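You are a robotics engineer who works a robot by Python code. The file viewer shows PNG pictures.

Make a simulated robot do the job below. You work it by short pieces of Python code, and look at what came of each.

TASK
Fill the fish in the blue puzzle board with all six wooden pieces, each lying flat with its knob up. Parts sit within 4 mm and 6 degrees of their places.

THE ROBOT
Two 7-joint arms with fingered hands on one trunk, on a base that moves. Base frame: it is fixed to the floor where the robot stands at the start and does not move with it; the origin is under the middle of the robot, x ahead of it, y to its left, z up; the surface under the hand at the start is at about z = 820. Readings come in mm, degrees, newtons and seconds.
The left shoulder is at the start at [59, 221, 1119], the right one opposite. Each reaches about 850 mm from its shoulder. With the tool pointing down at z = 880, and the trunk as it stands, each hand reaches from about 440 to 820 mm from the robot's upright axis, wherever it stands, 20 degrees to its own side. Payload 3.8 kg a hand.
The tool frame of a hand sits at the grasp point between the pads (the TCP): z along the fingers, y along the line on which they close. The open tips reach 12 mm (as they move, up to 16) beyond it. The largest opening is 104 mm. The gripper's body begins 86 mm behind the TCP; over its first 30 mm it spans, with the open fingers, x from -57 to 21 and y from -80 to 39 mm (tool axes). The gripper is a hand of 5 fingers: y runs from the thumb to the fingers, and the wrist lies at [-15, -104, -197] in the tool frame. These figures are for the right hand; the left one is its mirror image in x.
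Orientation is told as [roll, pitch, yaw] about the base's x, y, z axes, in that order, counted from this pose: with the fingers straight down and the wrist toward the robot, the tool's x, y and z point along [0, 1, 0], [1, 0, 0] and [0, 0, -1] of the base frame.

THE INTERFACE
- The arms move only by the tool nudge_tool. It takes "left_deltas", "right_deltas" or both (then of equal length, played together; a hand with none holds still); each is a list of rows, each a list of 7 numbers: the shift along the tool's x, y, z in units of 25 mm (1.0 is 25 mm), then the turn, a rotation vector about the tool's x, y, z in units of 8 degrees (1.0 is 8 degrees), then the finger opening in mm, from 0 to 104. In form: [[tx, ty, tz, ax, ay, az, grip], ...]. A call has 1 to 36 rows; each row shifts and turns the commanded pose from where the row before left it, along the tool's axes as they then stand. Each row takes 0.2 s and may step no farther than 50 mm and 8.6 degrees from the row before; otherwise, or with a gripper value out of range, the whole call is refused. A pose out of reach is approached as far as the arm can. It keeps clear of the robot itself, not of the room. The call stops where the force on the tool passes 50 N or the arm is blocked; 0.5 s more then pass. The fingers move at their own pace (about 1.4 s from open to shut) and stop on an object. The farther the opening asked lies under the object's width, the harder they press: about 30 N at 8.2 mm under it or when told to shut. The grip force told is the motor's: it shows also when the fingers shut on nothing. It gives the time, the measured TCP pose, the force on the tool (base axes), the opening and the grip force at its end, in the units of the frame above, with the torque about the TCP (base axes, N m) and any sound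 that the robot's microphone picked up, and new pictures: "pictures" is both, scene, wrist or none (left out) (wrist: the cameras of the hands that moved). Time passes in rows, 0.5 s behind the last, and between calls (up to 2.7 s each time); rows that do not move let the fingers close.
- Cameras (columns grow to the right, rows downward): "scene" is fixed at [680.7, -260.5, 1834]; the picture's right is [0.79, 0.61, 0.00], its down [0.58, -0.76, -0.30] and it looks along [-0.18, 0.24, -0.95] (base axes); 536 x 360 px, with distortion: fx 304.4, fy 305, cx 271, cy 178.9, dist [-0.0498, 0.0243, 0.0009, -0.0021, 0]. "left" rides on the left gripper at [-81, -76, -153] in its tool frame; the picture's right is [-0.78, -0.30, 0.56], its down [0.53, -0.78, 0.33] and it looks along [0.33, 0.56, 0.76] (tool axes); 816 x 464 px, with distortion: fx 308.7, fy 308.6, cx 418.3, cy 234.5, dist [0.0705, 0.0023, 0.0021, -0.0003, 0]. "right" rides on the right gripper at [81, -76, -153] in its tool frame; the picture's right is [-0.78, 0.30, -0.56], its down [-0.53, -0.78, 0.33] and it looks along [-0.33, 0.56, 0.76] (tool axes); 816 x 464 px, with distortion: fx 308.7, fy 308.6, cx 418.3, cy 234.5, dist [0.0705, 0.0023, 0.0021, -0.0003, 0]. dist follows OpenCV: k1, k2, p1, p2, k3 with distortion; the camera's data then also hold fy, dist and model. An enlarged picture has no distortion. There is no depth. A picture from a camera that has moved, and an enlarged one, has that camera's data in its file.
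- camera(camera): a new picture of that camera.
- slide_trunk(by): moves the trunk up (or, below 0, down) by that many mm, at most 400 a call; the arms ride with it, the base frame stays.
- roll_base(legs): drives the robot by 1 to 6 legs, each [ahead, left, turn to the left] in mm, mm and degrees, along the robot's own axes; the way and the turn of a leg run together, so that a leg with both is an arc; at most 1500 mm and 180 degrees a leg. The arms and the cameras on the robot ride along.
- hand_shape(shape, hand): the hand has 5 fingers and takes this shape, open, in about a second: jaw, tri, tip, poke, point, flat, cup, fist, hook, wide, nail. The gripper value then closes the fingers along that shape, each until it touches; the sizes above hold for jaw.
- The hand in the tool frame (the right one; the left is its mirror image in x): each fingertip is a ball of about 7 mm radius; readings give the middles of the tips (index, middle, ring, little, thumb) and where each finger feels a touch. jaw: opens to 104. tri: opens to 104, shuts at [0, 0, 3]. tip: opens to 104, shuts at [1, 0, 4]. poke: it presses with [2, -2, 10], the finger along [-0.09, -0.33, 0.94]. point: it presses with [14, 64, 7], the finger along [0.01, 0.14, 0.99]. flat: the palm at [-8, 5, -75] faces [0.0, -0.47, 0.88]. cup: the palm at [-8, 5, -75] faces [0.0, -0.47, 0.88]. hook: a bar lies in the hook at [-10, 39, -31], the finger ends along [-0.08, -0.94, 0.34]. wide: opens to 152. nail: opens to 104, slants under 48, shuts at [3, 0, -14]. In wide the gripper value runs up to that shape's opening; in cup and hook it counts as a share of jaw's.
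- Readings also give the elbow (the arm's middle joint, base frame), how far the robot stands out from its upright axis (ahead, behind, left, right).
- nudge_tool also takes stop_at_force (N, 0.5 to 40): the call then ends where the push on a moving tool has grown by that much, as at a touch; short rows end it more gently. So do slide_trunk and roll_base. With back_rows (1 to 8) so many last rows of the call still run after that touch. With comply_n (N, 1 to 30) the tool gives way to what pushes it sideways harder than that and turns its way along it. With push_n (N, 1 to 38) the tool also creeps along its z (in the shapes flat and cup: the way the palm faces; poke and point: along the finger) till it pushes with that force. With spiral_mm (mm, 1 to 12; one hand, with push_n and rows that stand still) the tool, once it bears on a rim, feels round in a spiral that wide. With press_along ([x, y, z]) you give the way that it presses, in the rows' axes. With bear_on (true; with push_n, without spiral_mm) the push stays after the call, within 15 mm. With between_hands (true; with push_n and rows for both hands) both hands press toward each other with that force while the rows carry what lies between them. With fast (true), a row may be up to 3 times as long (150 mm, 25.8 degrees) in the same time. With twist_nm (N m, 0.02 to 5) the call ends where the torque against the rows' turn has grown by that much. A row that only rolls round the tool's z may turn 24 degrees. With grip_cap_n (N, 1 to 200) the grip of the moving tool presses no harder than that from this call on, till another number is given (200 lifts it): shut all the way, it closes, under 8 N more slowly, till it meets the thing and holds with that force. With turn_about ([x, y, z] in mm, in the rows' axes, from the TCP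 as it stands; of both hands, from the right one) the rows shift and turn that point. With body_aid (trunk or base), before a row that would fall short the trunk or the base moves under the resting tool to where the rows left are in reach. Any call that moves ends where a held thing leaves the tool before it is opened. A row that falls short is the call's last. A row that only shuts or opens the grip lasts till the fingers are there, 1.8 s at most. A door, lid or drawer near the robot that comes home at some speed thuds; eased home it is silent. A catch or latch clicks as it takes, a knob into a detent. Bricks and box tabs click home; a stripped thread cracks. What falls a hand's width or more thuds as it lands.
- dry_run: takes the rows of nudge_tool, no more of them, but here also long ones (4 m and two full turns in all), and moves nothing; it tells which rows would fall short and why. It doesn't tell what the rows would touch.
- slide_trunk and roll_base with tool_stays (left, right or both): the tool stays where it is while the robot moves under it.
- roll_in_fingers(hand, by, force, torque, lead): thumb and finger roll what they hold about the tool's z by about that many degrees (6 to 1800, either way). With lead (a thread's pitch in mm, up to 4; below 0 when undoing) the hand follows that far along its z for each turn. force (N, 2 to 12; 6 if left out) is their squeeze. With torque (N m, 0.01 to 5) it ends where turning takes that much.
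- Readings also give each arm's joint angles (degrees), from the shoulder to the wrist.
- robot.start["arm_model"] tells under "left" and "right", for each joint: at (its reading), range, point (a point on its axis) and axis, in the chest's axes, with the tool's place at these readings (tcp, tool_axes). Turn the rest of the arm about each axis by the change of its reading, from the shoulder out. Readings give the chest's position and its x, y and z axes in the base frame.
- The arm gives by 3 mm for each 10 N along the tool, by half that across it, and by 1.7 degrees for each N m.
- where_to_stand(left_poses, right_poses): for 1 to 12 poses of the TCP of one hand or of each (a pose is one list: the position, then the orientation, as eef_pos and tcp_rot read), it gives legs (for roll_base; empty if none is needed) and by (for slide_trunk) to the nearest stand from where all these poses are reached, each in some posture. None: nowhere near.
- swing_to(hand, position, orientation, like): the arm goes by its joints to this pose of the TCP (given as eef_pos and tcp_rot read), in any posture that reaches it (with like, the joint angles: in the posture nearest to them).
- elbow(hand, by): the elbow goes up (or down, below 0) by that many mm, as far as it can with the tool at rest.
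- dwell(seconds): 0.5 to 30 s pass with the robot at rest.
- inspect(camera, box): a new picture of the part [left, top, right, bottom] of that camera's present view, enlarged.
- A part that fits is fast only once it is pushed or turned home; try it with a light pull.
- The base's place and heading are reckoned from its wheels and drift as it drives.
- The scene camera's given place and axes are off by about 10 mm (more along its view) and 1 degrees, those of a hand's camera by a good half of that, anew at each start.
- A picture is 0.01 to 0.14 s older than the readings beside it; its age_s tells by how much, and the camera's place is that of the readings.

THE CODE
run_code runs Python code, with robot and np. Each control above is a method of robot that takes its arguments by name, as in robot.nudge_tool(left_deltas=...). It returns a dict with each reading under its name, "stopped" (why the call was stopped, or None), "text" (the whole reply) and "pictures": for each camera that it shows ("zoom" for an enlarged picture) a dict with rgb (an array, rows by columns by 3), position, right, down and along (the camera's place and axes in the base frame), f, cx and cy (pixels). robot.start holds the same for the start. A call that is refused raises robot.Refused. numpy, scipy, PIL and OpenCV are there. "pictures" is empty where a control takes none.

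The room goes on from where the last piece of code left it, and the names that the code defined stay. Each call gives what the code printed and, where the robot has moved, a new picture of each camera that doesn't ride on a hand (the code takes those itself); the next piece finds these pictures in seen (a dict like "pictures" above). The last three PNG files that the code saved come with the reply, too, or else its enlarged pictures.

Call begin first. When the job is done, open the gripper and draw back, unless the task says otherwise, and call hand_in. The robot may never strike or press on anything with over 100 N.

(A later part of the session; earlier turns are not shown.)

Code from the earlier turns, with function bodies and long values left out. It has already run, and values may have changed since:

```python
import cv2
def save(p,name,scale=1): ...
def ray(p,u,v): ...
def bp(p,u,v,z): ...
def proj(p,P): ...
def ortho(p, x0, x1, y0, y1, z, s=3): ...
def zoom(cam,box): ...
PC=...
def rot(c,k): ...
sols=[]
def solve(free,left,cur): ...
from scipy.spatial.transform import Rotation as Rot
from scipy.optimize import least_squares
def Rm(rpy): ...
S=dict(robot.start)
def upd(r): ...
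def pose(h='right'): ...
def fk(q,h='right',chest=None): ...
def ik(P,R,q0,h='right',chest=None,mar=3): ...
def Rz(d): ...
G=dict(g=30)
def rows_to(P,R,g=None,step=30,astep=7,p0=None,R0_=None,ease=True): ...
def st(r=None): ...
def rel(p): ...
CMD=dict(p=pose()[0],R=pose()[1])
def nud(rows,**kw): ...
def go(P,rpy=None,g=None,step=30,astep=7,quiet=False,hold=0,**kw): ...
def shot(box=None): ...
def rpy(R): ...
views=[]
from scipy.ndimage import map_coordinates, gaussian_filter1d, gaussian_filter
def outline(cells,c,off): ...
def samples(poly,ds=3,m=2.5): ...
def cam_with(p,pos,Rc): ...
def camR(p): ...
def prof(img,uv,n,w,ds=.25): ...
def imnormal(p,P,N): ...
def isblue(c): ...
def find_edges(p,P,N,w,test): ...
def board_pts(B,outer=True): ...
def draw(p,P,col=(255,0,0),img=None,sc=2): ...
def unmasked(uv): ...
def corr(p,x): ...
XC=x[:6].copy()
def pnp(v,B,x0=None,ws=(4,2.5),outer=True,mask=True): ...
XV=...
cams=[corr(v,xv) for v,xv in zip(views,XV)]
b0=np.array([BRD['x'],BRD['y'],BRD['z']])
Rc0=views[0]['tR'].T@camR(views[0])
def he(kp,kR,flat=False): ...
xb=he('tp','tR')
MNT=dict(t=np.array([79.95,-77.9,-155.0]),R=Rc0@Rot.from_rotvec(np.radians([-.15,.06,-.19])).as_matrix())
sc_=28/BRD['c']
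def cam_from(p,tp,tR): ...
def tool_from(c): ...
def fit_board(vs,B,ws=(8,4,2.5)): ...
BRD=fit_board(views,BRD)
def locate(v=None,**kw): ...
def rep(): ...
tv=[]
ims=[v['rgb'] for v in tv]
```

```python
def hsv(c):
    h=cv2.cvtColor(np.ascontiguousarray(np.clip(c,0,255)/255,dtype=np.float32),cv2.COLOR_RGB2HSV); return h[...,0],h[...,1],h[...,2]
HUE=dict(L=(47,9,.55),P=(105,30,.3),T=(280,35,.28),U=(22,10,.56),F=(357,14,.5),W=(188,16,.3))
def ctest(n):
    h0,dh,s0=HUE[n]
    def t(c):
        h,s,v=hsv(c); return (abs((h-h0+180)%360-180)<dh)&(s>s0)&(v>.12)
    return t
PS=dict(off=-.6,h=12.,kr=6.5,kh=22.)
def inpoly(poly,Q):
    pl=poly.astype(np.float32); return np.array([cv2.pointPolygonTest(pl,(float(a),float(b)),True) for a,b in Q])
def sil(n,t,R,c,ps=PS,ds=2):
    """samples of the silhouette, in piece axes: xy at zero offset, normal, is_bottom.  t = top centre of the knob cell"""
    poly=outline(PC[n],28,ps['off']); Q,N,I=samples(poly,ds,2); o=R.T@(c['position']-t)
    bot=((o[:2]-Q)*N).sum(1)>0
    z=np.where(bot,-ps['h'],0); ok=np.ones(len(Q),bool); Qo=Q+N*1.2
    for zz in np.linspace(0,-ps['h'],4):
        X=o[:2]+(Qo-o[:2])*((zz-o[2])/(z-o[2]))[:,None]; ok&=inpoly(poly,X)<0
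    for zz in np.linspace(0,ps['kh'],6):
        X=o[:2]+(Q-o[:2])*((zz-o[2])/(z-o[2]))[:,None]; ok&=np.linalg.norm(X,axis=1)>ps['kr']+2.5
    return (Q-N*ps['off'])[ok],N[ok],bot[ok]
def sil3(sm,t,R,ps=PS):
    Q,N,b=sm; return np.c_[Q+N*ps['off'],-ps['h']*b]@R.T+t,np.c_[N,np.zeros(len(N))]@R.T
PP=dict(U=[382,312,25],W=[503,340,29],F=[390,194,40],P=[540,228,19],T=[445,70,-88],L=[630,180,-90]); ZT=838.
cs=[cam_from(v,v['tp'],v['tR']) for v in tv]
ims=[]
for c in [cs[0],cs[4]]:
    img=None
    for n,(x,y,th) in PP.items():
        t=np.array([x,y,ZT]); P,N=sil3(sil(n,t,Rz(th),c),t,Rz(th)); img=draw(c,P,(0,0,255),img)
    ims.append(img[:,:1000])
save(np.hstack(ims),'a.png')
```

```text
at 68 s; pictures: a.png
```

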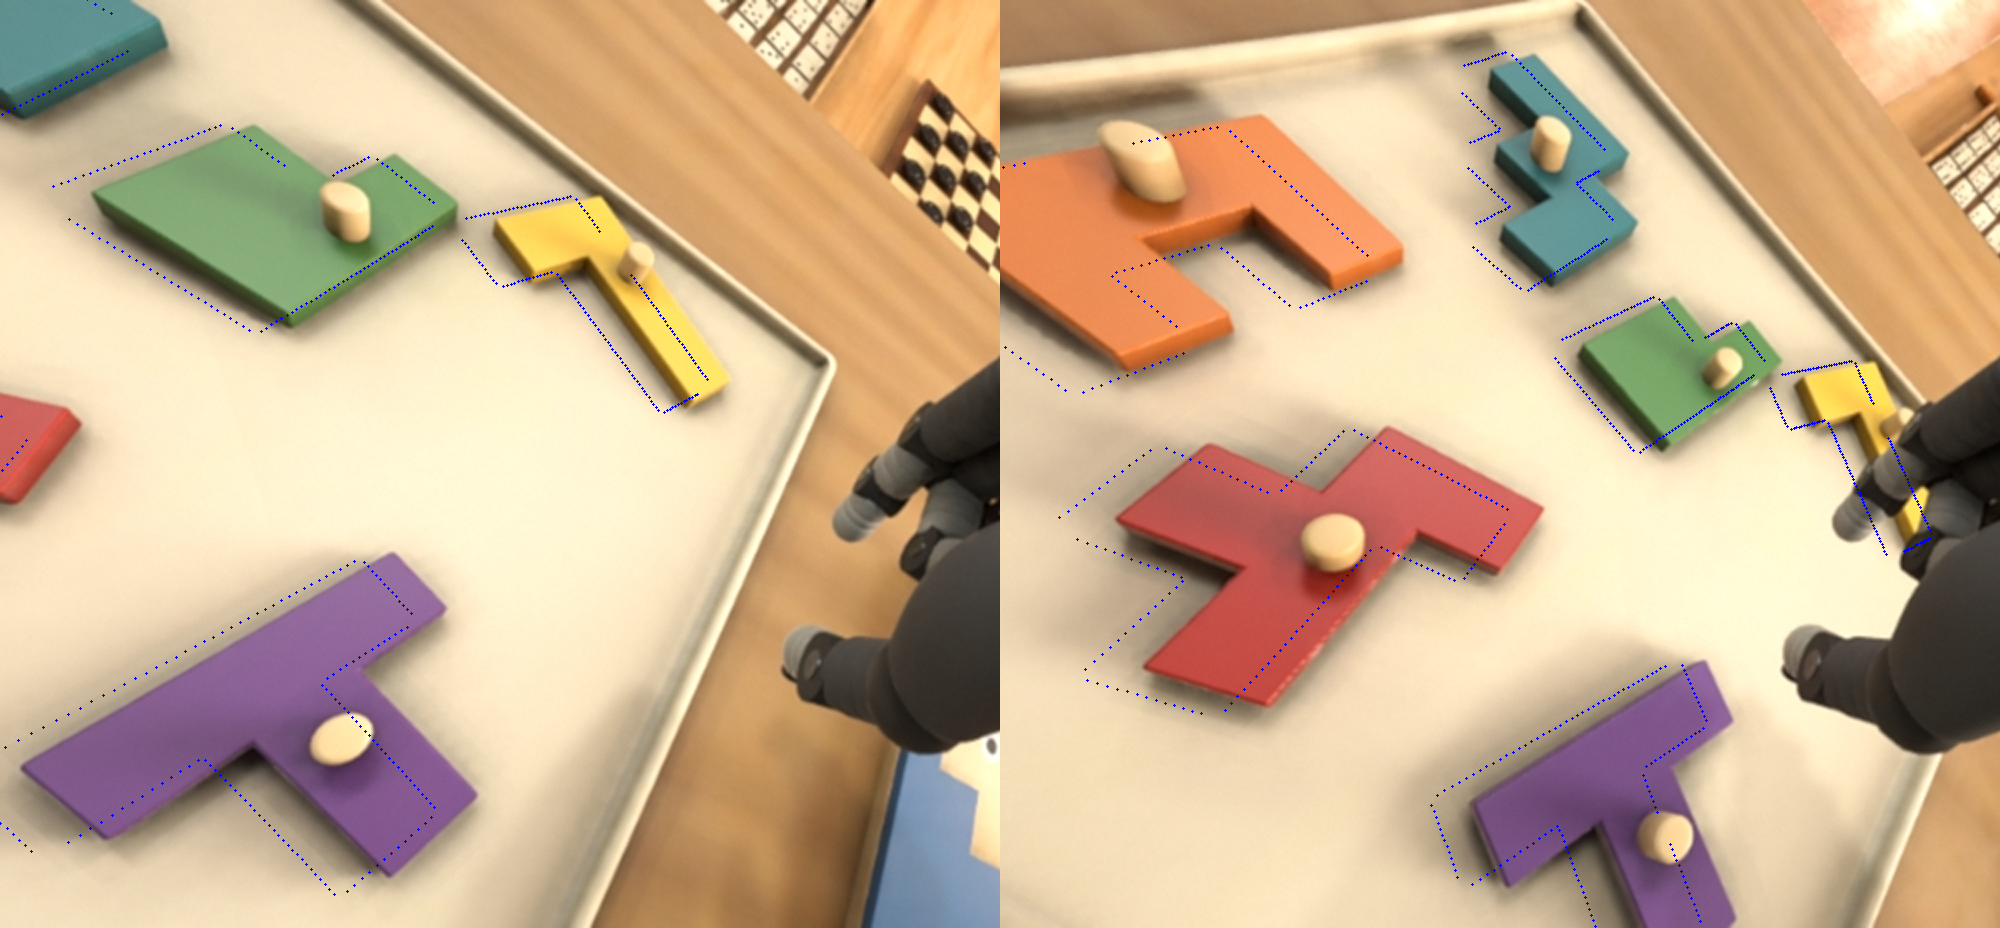

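```python
def find_sil(p,P,N,w,test,sig=2.5,mask=True):
    img=p['rgb'].astype(np.float32); uv,n=imnormal(p,P,N); H,W=img.shape[:2]
    s,c=prof(img,uv,n,w+4); cs=gaussian_filter1d(c,sig,axis=1); gr=np.linalg.norm(np.gradient(cs,axis=1),axis=2)*4
    pos=np.zeros(len(P)); ok=np.zeros(len(P),bool); ins=test(cs); outc=np.zeros((len(P),3))
    fr=((P-p['position'])@p['along'])>30
    for i in range(len(P)):
        if not(fr[i] and 6<uv[i,0]<W-6 and 6<uv[i,1]<H-6): continue
        g=gr[i]; a=ins[i]; tr=[j for j in np.nonzero(a[:-1]&~a[1:])[0] if 12<=j<len(s)-12 and a[j-8:j].all() and not a[j+1:j+9].any()]
        if not tr: continue
        j=min(tr,key=lambda j:abs(s[j])); k=j-7+np.argmax(g[j-7:j+8])
        if abs(k-j)==7 or g[k]<5: continue
        d=(g[k-1]-g[k+1])/(2*(g[k-1]-2*g[k]+g[k+1])+1e-9); pos[i]=s[k]+d*.25; ok[i]=True; outc[i]=cs[i,min(k+14,len(s)-1)]
    e=uv+n*pos[:,None]
    if mask and 'dist' in p: ok&=unmasked(e)
    return e,n,ok,outc
PP={n:[x+10,y-7,th] for n,(x,y,th) in PP.items()}
names=list(PP); DV=np.zeros((len(cs),3))
for w in (14,8,5,3,2.5):
    obs=[]
    for i,c0 in enumerate(cs):
        c=cam_with(c0,c0['position']+DV[i],camR(c0))
        for n,(x,y,th) in PP.items():
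            t=np.array([x,y,ZT]); sm=sil(n,t,Rz(th),c,ds=3); P,N=sil3(sm,t,Rz(th)); e,nn,ok,_=find_sil(c,P,N,w,ctest(n))
            if ok.sum()>8: obs.append((i,n,tuple(a[ok] for a in sm),e[ok],nn[ok]))
    def f(x):
        ps=dict(PS,off=x[19],h=x[20]); dv=x[21:].reshape(-1,3); out=[]
        for i,n,sm,e,nn in obs:
            k=names.index(n)*3; P,_=sil3(sm,np.array([x[k],x[k+1],x[18]]),Rz(x[k+2]),ps); out.append(((proj(cs[i],P-dv[i])-e)*nn).sum(1))
        return np.r_[np.concatenate(out),dv.ravel()*.5]
    s=least_squares(f,np.r_[np.ravel([PP[n] for n in names]),ZT,PS['off'],PS['h'],DV.ravel()],loss='soft_l1',f_scale=max(.3,w/8),max_nfev=15); x=s.x
    PP={n:list(x[3*k:3*k+3]) for k,n in enumerate(names)}; ZT=x[18]; DV=x[21:].reshape(-1,3)
    if w<=5: PS.update(off=x[19],h=x[20])
    print(w,len(s.fun),np.median(abs(s.fun)).round(3),x[18:21].round(2))
print({n:np.round(v,1).tolist() for n,v in PP.items()}); print(DV.round(1))
ims=[]
for i in [0,4]:
    img=None; c=cam_with(cs[i],cs[i]['position']+DV[i],camR(cs[i]))
    for n,(x,y,th) in PP.items():
        t=np.array([x,y,ZT]); P,N=sil3(sil(n,t,Rz(th),c),t,Rz(th)); img=draw(c,P,(0,0,255),img)
        a=np.linspace(0,6.28,16)
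        for hh in (0,22): img=draw(c,t+np.c_[6.5*np.cos(a),6.5*np.sin(a),a*0+hh],(0,0,0),img)
    ims.append(img[:,:1000])
save(np.hstack(ims),'a.png')
```

```text
14 1401 0.463 [ 8.4187e+02 -6.5000e-01  8.1400e+00]
8 1586 0.334 [ 8.4203e+02 -6.7000e-01  9.5500e+00]
5 1578 0.286 [ 8.4184e+02 -6.5000e-01  9.9000e+00]
3 1559 0.266 [ 8.4174e+02 -6.4000e-01  1.0130e+01]
2.5 1558 0.253 [ 8.417e+02 -6.400e-01  1.022e+01]
{'U': [392.9, 314.3, 25.4], 'W': [517.5, 341.9, 29.8], 'F': [399.6, 190.6, 40.3], 'P': [547.6, 224.9, 20.2], 'T': [454.8, 65.2, -86.4], 'L': [640.5, 175.2, -90.3]}
[[ 0.3 -0.2  0.8]
 [-0.4  1.3  0.6]
 [ 0.6 -0.3  0.2]
 [ 0.5 -1.  -0.2]
 [ 0.2 -0.3 -0.9]
 [-0.5  0.1 -0.3]
 [-1.3  1.1 -0.2]]
at 68 s; pictures: a.png
```

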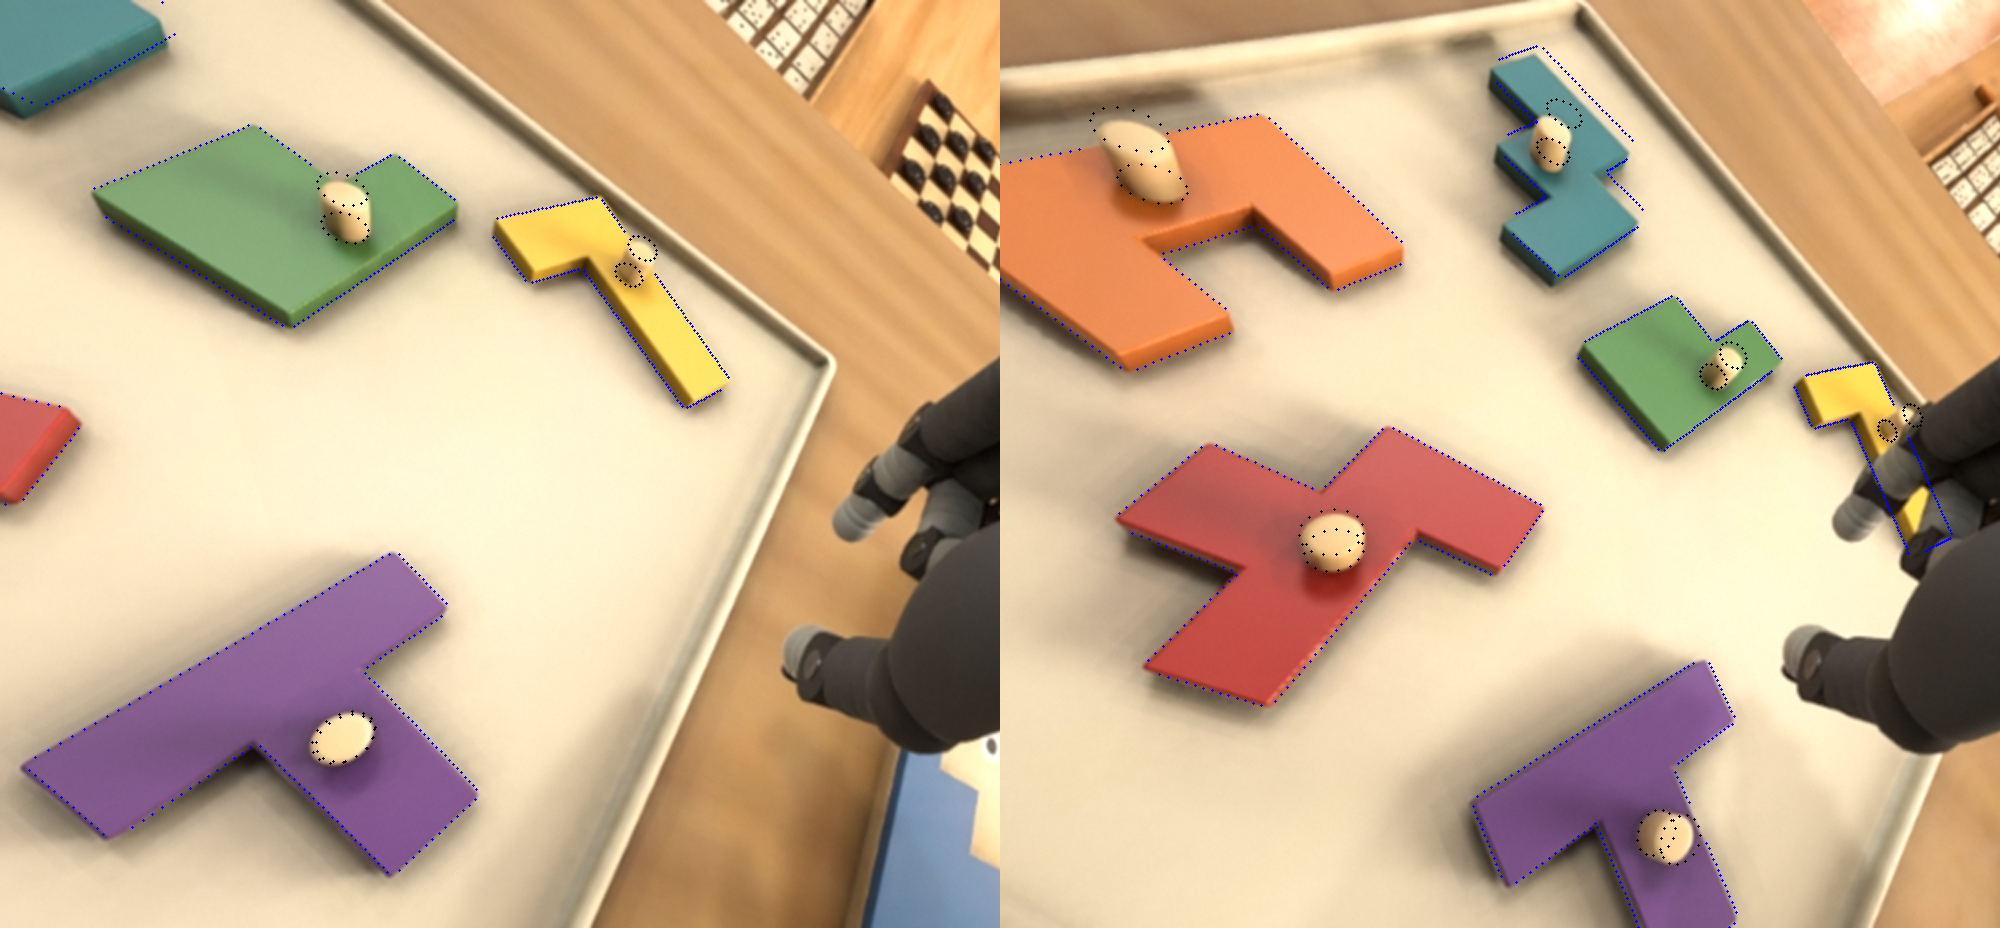

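```python
def fit_piece(n,cams_,x0,free='xyt',ws=(10,5,3,2.5),ps=None,sig=2.5,filt=None):
    """x = [x,y,z,yaw,tiltx,tilty]"""
    ps=PS if ps is None else ps; x=np.array(x0,float)
    idx=[i for i,k in enumerate('xyztab') if k in free]
    def TR(x): return x[:3],Rot.from_rotvec(np.radians([x[4],x[5],0])).as_matrix()@Rz(x[3])
    for w in ws:
        obs=[]; t,R=TR(x)
        for c in cams_:
            sm=sil(n,t,R,c,ps,ds=1.5); P,N=sil3(sm,t,R,ps); e,nn,ok,oc=find_sil(c,P,N,w,ctest(n),sig)
            if filt is not None: ok&=filt(c,P,e,oc)
            if ok.sum()>5: obs.append((c,tuple(a[ok] for a in sm),e[ok],nn[ok]))
        def f(y):
            xx=x.copy(); xx[idx]=y; t,R=TR(xx)
            return np.concatenate([((proj(c,sil3(sm,t,R,ps)[0])-e)*nn).sum(1) for c,sm,e,nn in obs])
        s=least_squares(f,x[idx],loss='soft_l1' if w>4 else 'cauchy',f_scale=max(.4,w/8)); x[idx]=s.x
    return x,s.fun,obs
cs2=[cam_with(c,c['position']+d,camR(c)) for c,d in zip(cs,DV)]
x,res,_=fit_piece('W',cs2,[510,341,ZT,29,0,0]); print(x.round(1),len(res),np.median(abs(res)))
print(hsv(cs[4]['rgb'][None,50:51,280].astype(float)),hsv(cs[4]['rgb'][None,120:121,285].astype(float)))
PP['W']=[x[0],x[1],x[3]]
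upd(robot.hand_shape(shape='tri',hand='right'))
go([*PP['F'][:2],885],40,g=32,hold=8)
print(S['right_fingertips'])
p=shot(); c=cam_from(p,p['tp'],p['tR'])
z=shot([300,230,504,400]); cz=cam_from(z,z['tp'],z['tR']); print(z['rgb'].shape,z['f'],z['cx'],z['cy'])
tips=np.array(S['right_fingertips'])[[0,1,4]]@z['tR'].T+z['tp']
img=draw(cz,tips,(255,0,0))
t=np.array([*PP['F'][:2],ZT]); th=PP['F'][2]; img=draw(cz,sil3(sil('F',t,Rz(th),cz),t,Rz(th))[0],(0,0,255),img)
a=np.linspace(0,6.28,24)
for hh in (0,18): img=draw(cz,t+np.c_[6.3*np.cos(a),6.3*np.sin(a),a*0+hh],(0,0,0),img)
for T in tips:
    d=np.linalg.norm(T-cz['position']); u,v=proj(cz,T)[0]; cv2.circle(img,(int(u*2),int(v*2)),int(2*7*cz['f']/d),(255,0,0),1)
save(img,'a.png'); save(p,'b.png')
```

```text
[517.9 340.6 841.7  29.1   0.    0. ] 315 0.7516478860334479
(array([[179.99997]], dtype=float32), array([[0.33999994]], dtype=float32), array([[0.5882353]], dtype=float32)) (array([[179.99997]], dtype=float32), array([[0.3421052]], dtype=float32), array([[0.59607846]], dtype=float32))
t 72.4 pos [399.8, 190.6, 883.0] rot [-0.2, -0.1, 39.8] F [0.3, -0.8, 0.6] w 31.9 gf 0.0 stop None
[[8.0, 22.2, 3.3], [-8.7, 22.8, 3.4], [-25.1, -7.3, -54.9], [-36.9, -7.5, -62.1], [0.6, -24.4, 2.9]]
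(459, 816, 3) 851.3 451.7 12.6
at 72 s; pictures: scene, a.png, b.png
```

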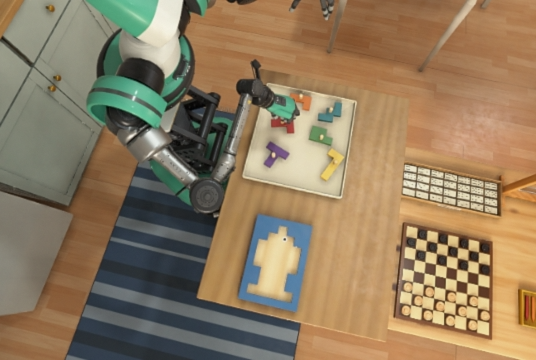

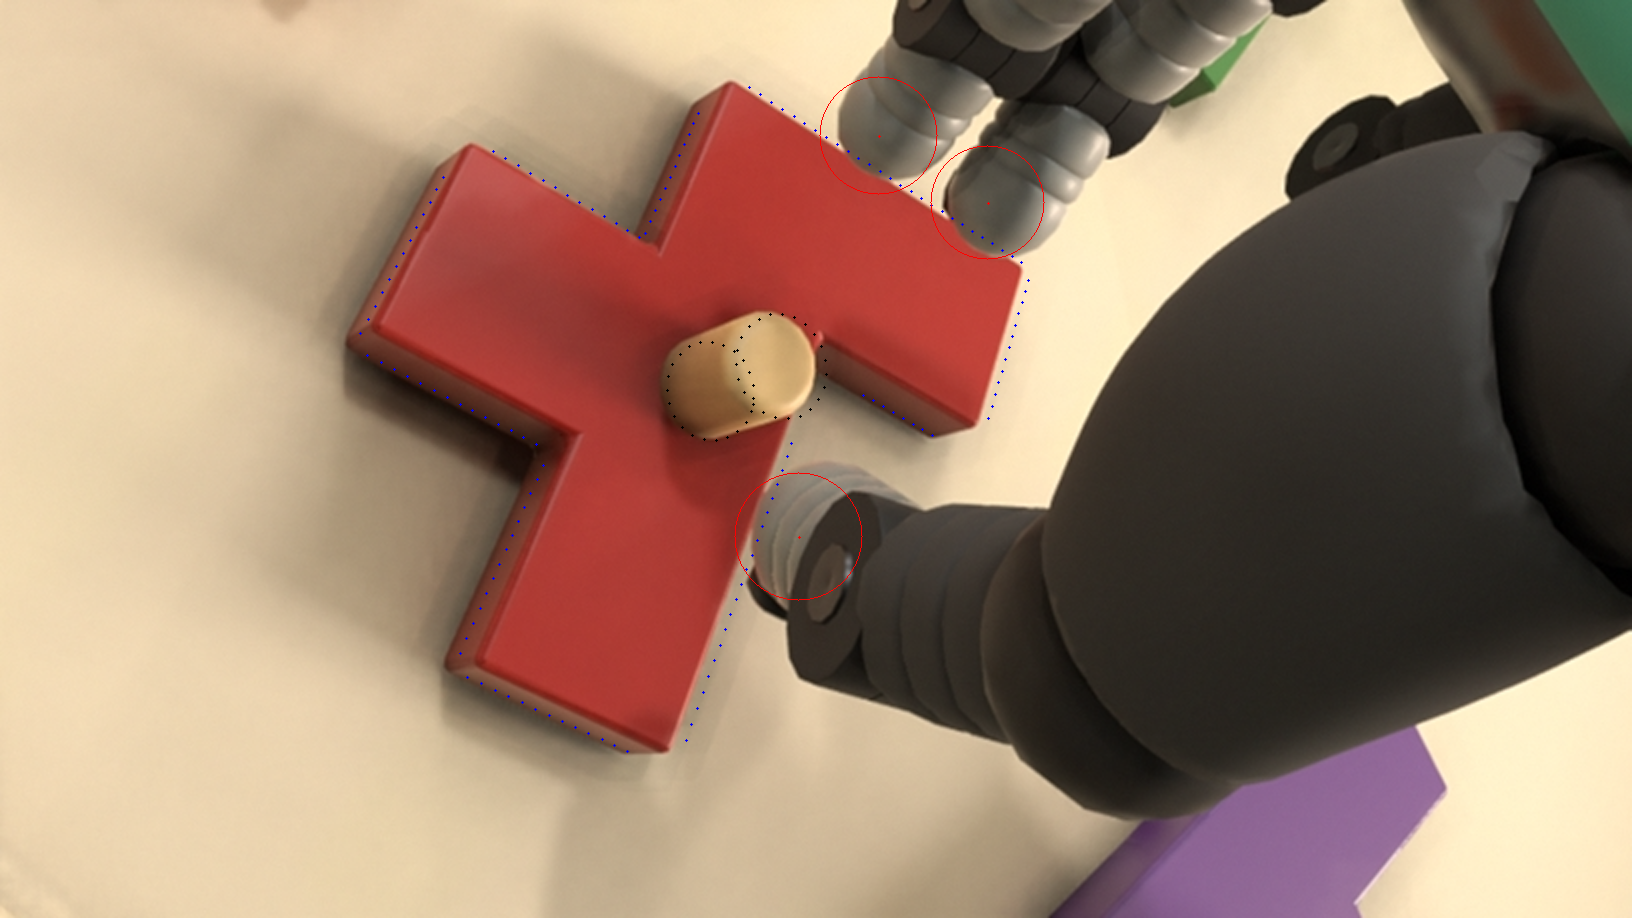

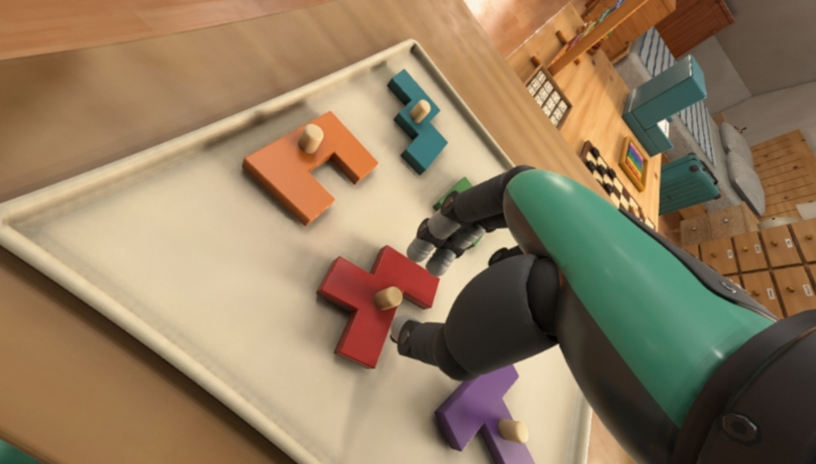

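```python
HUE['W']=(183,25,.2); HUE['F']=(2,16,.45)
x,res,_=fit_piece('W',cs2,[515,338,ZT,29,0,0]); print(x.round(1),len(res),np.median(abs(res))); PP['W']=[x[0],x[1],x[3]]
x,res,obs=fit_piece('F',[cz],[*PP['F'][:2],ZT,PP['F'][2],0,0],ws=(16,8,4,3)); print(x.round(2),len(res),np.median(abs(res)))
x2,res,obs=fit_piece('F',[cz],x,free='xyztab',ws=(4,3)); print(x2.round(2),len(res),np.median(abs(res)))
k=z['tR'].T@(x[:3]-z['tp']); print('knob in tool',k.round(2))
CMD['R']=pose()[1]
d=z['tR']@np.array([k[0],k[1]-1.,0])
go(CMD['p']+[d[0],d[1],-22],40,hold=2)
r=go(CMD['p']+[0,0,-16],step=1,stop_at_force=2); print(r['text'])
```

```text
[512.5 337.3 841.7  28.7   0.    0. ] 632 0.2476251887690698
[398.23 191.45 841.7   40.22   0.     0.  ] 165 0.1856239447419538
[3.9834e+02 1.9142e+02 8.4150e+02 4.0240e+01 1.8000e-01 8.0000e-02] 165 0.10469783775001498
knob in tool [ 1.8  -0.73 41.3 ]
t 73.1 pos [398.1, 188.6, 861.1] rot [-0.2, 0.3, 40.3] F [0.3, 0.4, 0.1] w 31.9 gf 0.0 stop None
STOPPED stopped in row 17 (right hand): the force on the tool changed by as much as was asked; the commanded pose now lies on the row's line, as far along as the tool got
t 77.0 pos [397.4, 190.0, 853.3] rot [-0.2, 0.4, 40.4] F [-0.6, -0.1, 0.1] w 32.7 gf 0.1 stop stopped in row 17 (right hand): the force on the tool changed by as much as was asked; the commanded pose now lies on the row's line, as far along as the tool got
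time: 77.0
left_eef_pos: [294.9, 464.0, 1065.6]
left_tcp_rot: [-0.1, 0.1, 25.3]
left_ft_force: [0.0, 0.5, 0.6]
left_ft_torque: [0.02, 0.0, -0.03]
left_grip_width: 103.7
left_grip_force: 0.1
left_shape: jaw
left_fingertips: [[-5.7, 57.7, 3.0], [11.0, 59.1, 4.1], [27.9, 59.9, 0.0], [42.8, 57.2, -18.9], [0.3, -59.0, 2.3]]
left_joint angles: [51.9, 46.3, -2.0, 124.2, 53.6, -116.0, 28.3]
left_elbow: [10.1, 484.4, 990.6]
right_eef_pos: [397.4, 190.0, 853.3]
right_tcp_rot: [-0.2, 0.4, 40.4]
right_ft_force: [-0.6, -0.1, 0.1]
right_ft_torque: [0.01, 0.0, 0.0]
right_grip_width: 32.7
right_grip_force: 0.1
right_shape: tri
right_fingertips: [[8.0, 22.2, 3.3], [-9.4, 23.6, 3.4], [-25.1, -7.3, -54.9], [-36.9, -7.5, -62.1], [0.6, -24.4, 2.9]]
right_joint angles: [65.9, 32.8, -72.1, 123.6, 31.3, -88.5, 64.6]
right_elbow: [405.2, -200.4, 981.0]
right joints allow a turn about the tool's z of: [100.0, -230.0]
trunk travel left (down, up): [-201.0, 256.0]
robot x, y, heading: [-2.5, -0.6, 25.2]
stands out: [542.0, 364.0, 510.0, 413.0]
chest position: [18.4, 8.3, 1132.8]
chest axes: [[0.8907, 0.4211, -0.1716], [-0.4274, 0.9041, 0.0], [0.1551, 0.0734, 0.9852]]
stopped in row 17 (right hand): the force on the tool changed by as much as was asked; the commanded pose now lies on the row's line, as far along as the tool got
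at 77 s; pictures: scene
```

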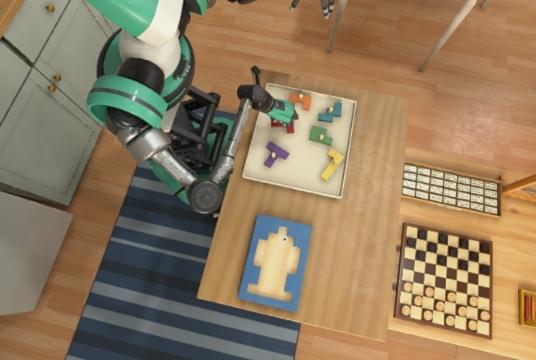

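```python
ZB=[290,190,494,360]
def zshot():
    z=shot(ZB); return cam_from(z,z['tp'],z['tR'])
def TRx(x): return np.array(x[:3]),Rot.from_rotvec(np.radians([x[4],x[5],0])).as_matrix()@Rz(x[3])
def show(c,n,x,obs=None,name='a.png',board=False):
    t,R=TRx(x); img=draw(c,sil3(sil(n,t,R,c),t,R)[0],(0,0,255))
    a=np.linspace(0,6.28,24)
    for hh in (0,17): img=draw(c,t+np.c_[6.3*np.cos(a),6.3*np.sin(a),a*0+hh]@R.T,(0,0,0),img)
    if obs is not None:
        for o in obs:
            if o[0] is c: img=draw(c,o[2],(0,255,0),img)
    if board: img=draw(c,board_pts(BRD)[0],(255,0,0),img)
    if name: save(img,name)
    return img
cz=zshot()
x,res,obs=fit_piece('F',[cz],[398.3,191.4,ZT,40.2,0,0],free='xyzt',ws=(16,8,4,3)); print(x.round(2),len(res),np.median(abs(res)))
print('knob in tool',(cz['tR'].T@(x[:3]-cz['tp'])).round(2))
show(cz,'F',x,obs)
```

```text
[398.81 190.92 841.55  40.39   0.     0.  ] 127 0.09319241224809408
knob in tool [-0.17  1.75 11.74]
at 77 s; pictures: a.png
```

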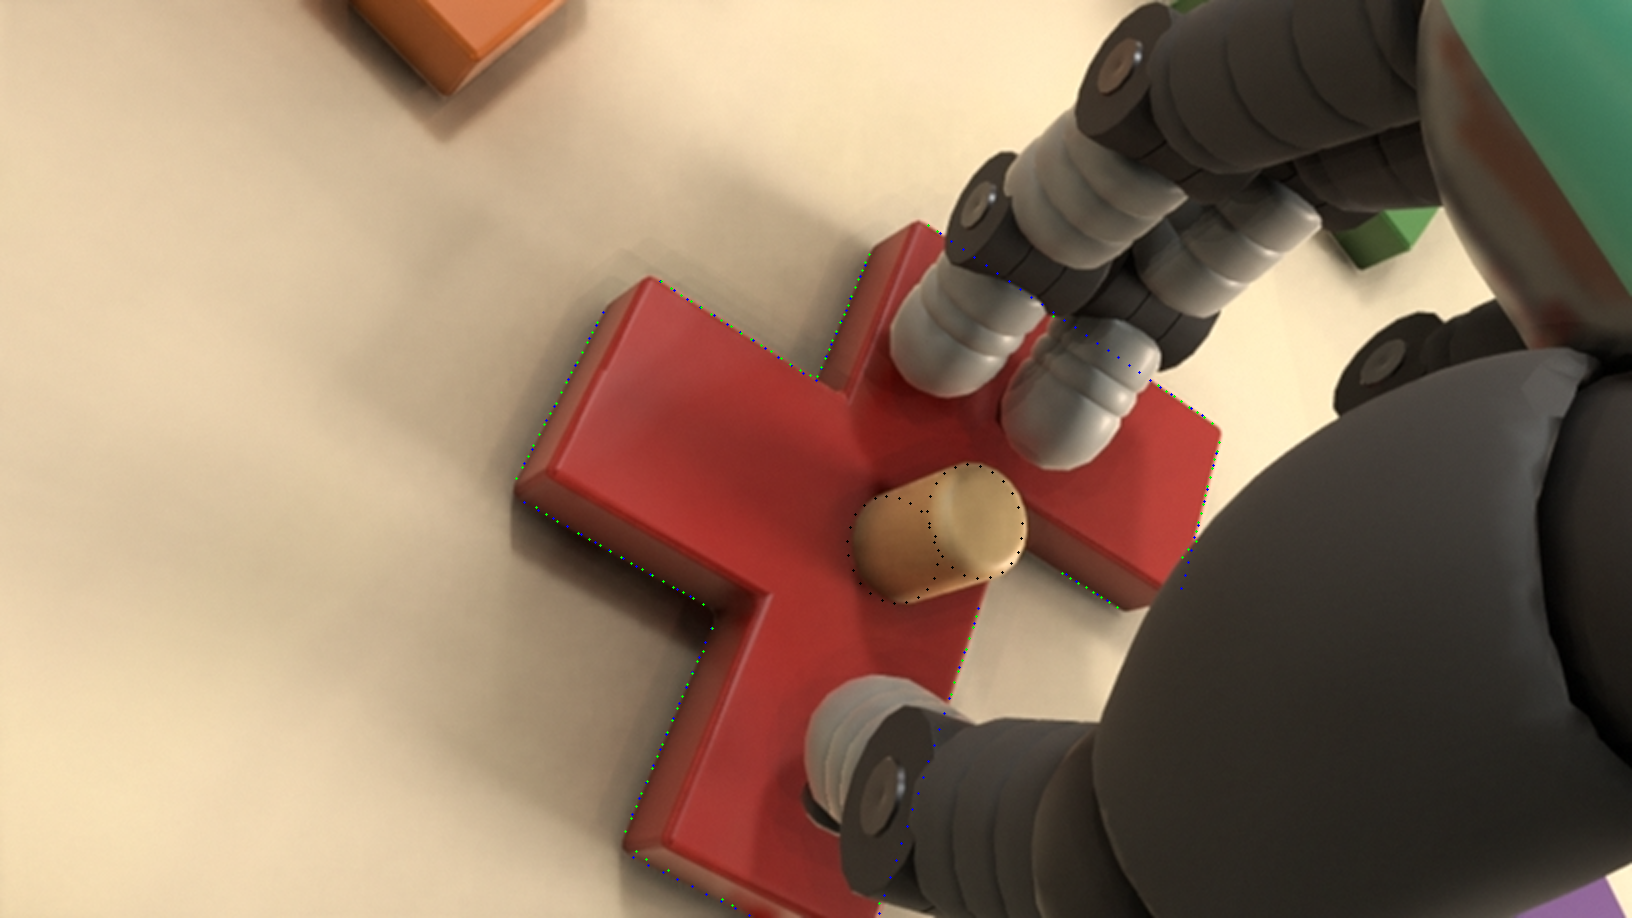

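```python
go(CMD['p']+[0,0,1.2],CMD['R'],quiet=True)
rows=[[0,0,0,0,0,0,g] for g in (26,21,17,14,11,8,5,2,0,0,0,0)]; G['g']=0
r=nud(rows,grip_cap_n=12); st(); print(S['right_fingertips']); print([l for l in r['text'].split('\n') if 'touch' in l or 'feel' in l])
def held(n,x0,free='xyztab',ws=(12,6,3,3),name='a.png',c=None):
    c=zshot() if c is None else c
    x,res,obs=fit_piece(n,[c],x0,free=free,ws=ws); t,R=TRx(x)
    k=c['tR'].T@(t-c['tp']); Rk=c['tR'].T@R
    print(n,'world',x.round(2),len(res),np.median(abs(res)).round(2),'| in tool',k.round(2),'up',Rk[:,2].round(4),'yaw',np.degrees(np.arctan2(Rk[0,0],Rk[1,0])).round(2))
    if name: show(c,n,x,obs,name)
    return x,k,Rk,c
x,k,Rk,c=held('F',x)
```

```text
t 81.9 pos [398.2, 190.9, 855.1] rot [-0.2, 0.3, 40.3] F [-0.4, -0.1, 1.3] w 9.5 gf 10.1 stop None
[[8.4, 11.2, 2.4], [-9.8, 10.2, 2.3], [-25.0, -4.7, -65.1], [-37.5, -6.3, -70.3], [0.6, -8.8, 2.0]]
['right_touch: [[5.4, 7.8, 3.6], [-5.3, 7.4, 3.8], -, -, [-0.2, -2.6, 1.8]]']
F world [ 3.9998e+02  1.9301e+02  8.4134e+02  3.8970e+01  3.0000e-02 -4.7000e-01] 126 0.28 | in tool [ 0.5   2.79 13.74] up [ 0.0014 -0.0118 -0.9999] yaw -1.33
at 82 s; pictures: scene, a.png
```

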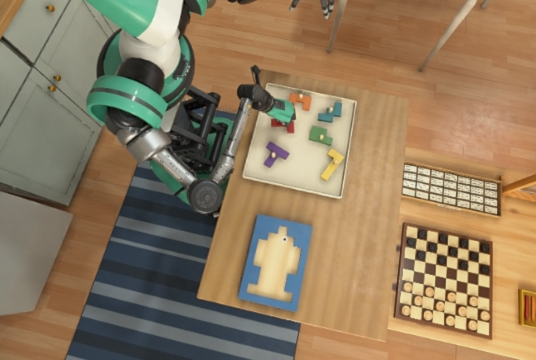

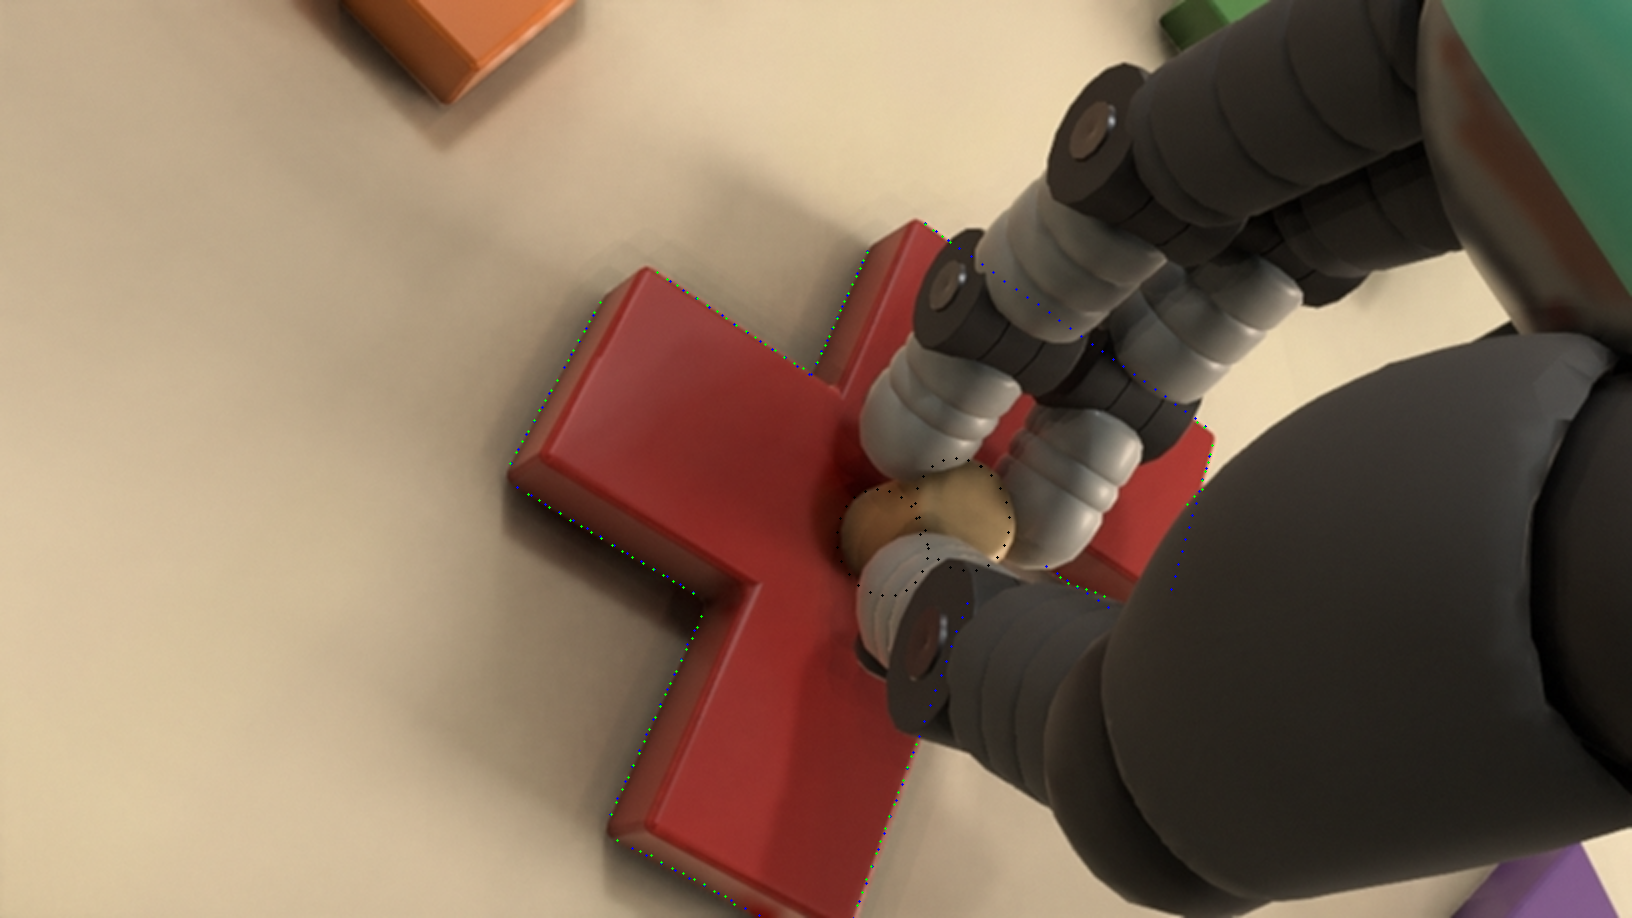

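```python
def guess(k,Rk):
    tp,tR=pose(); t=tp+tR@k; R=tR@Rk; th=np.degrees(np.arctan2(R[1,0],R[0,0])); rv=np.degrees(Rot.from_matrix(R@Rz(th).T).as_rotvec())
    return np.r_[t,th,rv[:2]]
go(CMD['p']+[0,0,30],step=6,hold=2); print(S['right_fingertips'])
x,k,Rk,c=held('F',guess(k,Rk))
```

```text
t 83.8 pos [395.9, 190.6, 882.8] rot [-0.2, 0.3, 40.3] F [-0.3, 0.0, -1.2] w 8.4 gf 10.5 stop None
[[8.5, 10.7, 3.5], [-10.0, 9.5, 4.1], [-25.0, -4.7, -65.1], [-37.5, -6.3, -70.3], [0.6, -8.8, 2.0]]
F world [ 3.9733e+02  1.9247e+02  8.6918e+02  4.0810e+01 -6.7000e-01  7.9000e-01] 118 0.05 | in tool [ 0.55  2.37 13.61] up [-0.0035  0.0129 -0.9999] yaw 0.51
at 84 s; pictures: scene, a.png
```

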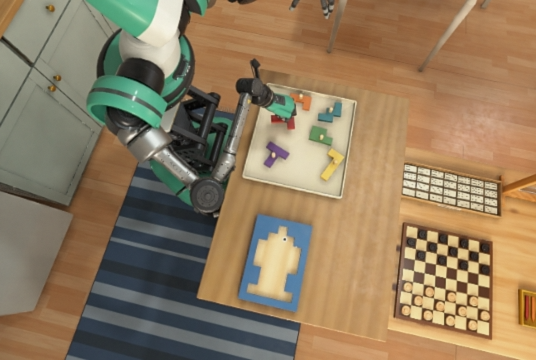

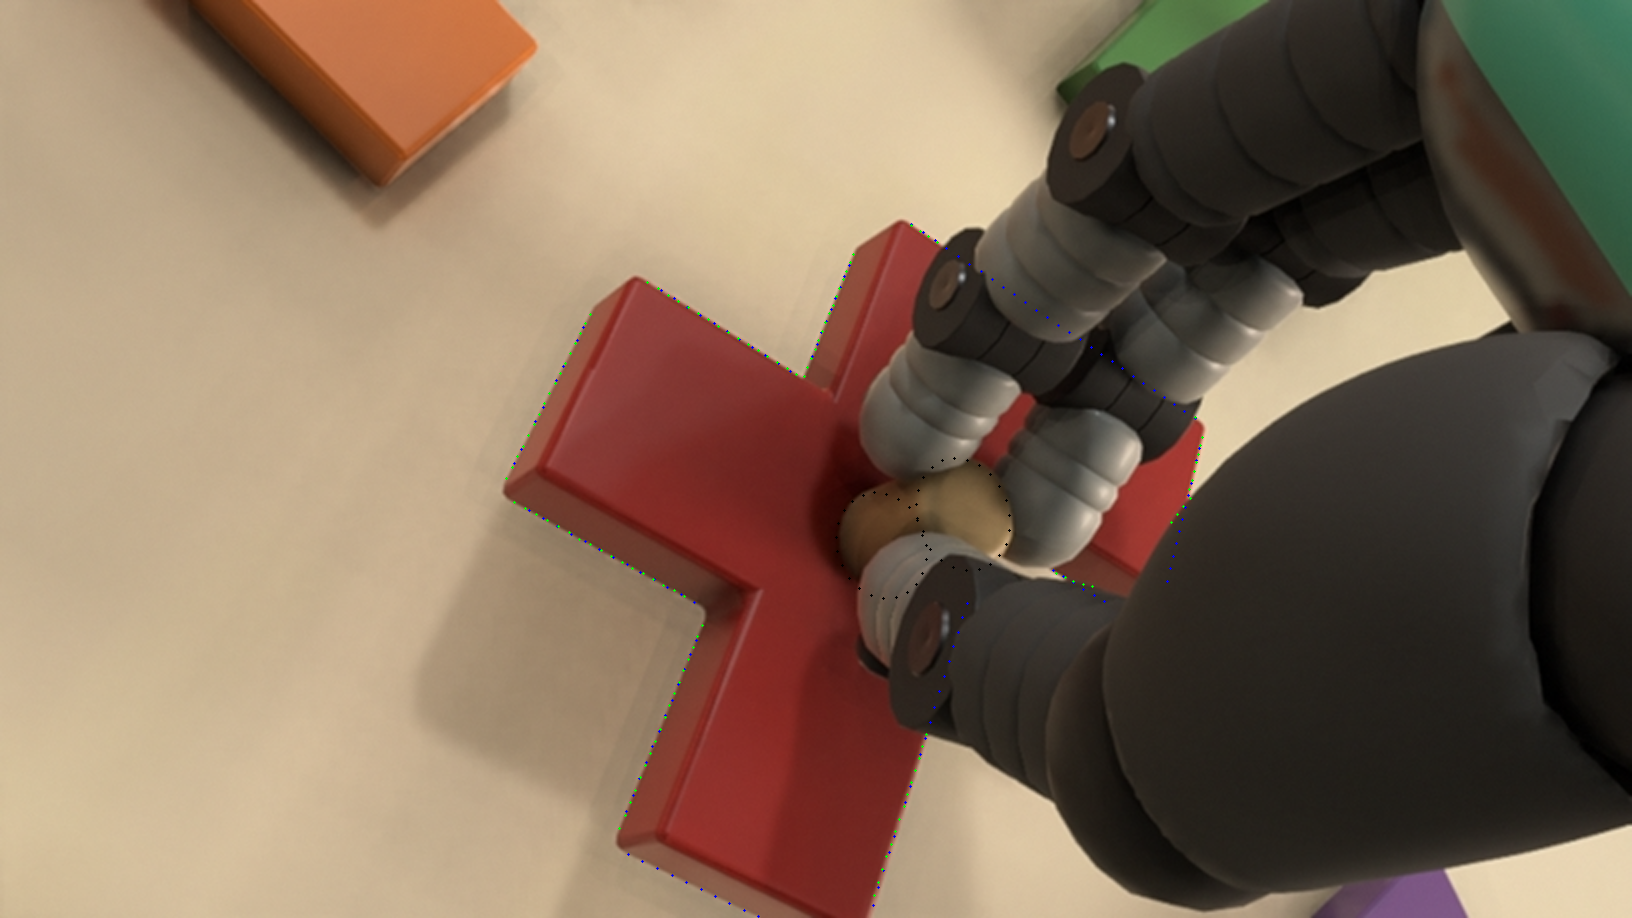

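```python
SOL=sols[0]
def target(n,B=None):
    B=BRD if B is None else B
    kk,o=SOL[n]; t=np.array([B['x'],B['y'],0])+Rz(B['th'])@np.array([o[0]*28,o[1]*28,0]); return t[:2],(B['th']+90*kk+180)%360-180
def tool_for(t,th,k,Rk):
    R=Rz(th)@Rk.T; return np.array(t)-R@k,R
# depth of the recess
for dep in (4,5,6,7,8,9,10):
    P,N=board_pts(BRD,False); rs=[]
    for v in views[:4]:
        _,_,c_,_=locate(v); vis=((c_['position']-P)*N).sum(1)>40
        Pb=P[vis]-[0,0,dep]; e,nn,ok,_=find_edges(c_,Pb,-N[vis],3,lambda c:(c[...,0]>140)&(c[...,0]>c[...,2]*1.15)); ok&=unmasked(e)
        rs+=list(((proj(c_,Pb[ok])-e[ok])*nn[ok]).sum(1))
    print(dep,len(rs),np.median(rs).round(2))
go(CMD['p']+[0,0,25],step=15,quiet=True)
txy,tth=target('F'); P_,R_=tool_for([*txy,BRD['z']+PS['h']+8],tth,k,Rk); print(P_,rpy(R_))
go([P_[0],P_[1],910],R_,step=25); go(P_,R_,step=10,hold=3)
x,k,Rk,c=held('F',guess(k,Rk),name=None); show(c,'F',x,board=True); save(shot(),'b.png')
```

```text
4 55 1.28
5 50 0.82
6 69 0.56
7 183 3.23
8 251 2.82
9 280 2.29
10 282 1.79
[ 646.19891834 -150.28539337  874.56194182] [-0.20038655 -0.7404499  24.3478022 ]
t 88.9 pos [645.8, -149.4, 909.1] rot [0.1, -0.9, 24.3] F [-0.6, 0.1, 0.8] w 8.2 gf 8.4 stop None
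t 90.9 pos [645.4, -150.2, 874.1] rot [0.1, -0.9, 24.3] F [1.2, 0.0, 0.3] w 8.1 gf 8.3 stop None
F world [ 6.4654e+02 -1.4862e+02  8.6069e+02  2.7910e+01  1.6600e+00  5.1000e-01] 105 0.18 | in tool [ 0.94  1.48 13.44] up [-0.0284  0.0119 -0.9995] yaw 3.6
at 91 s; pictures: scene, a.png, b.png
```

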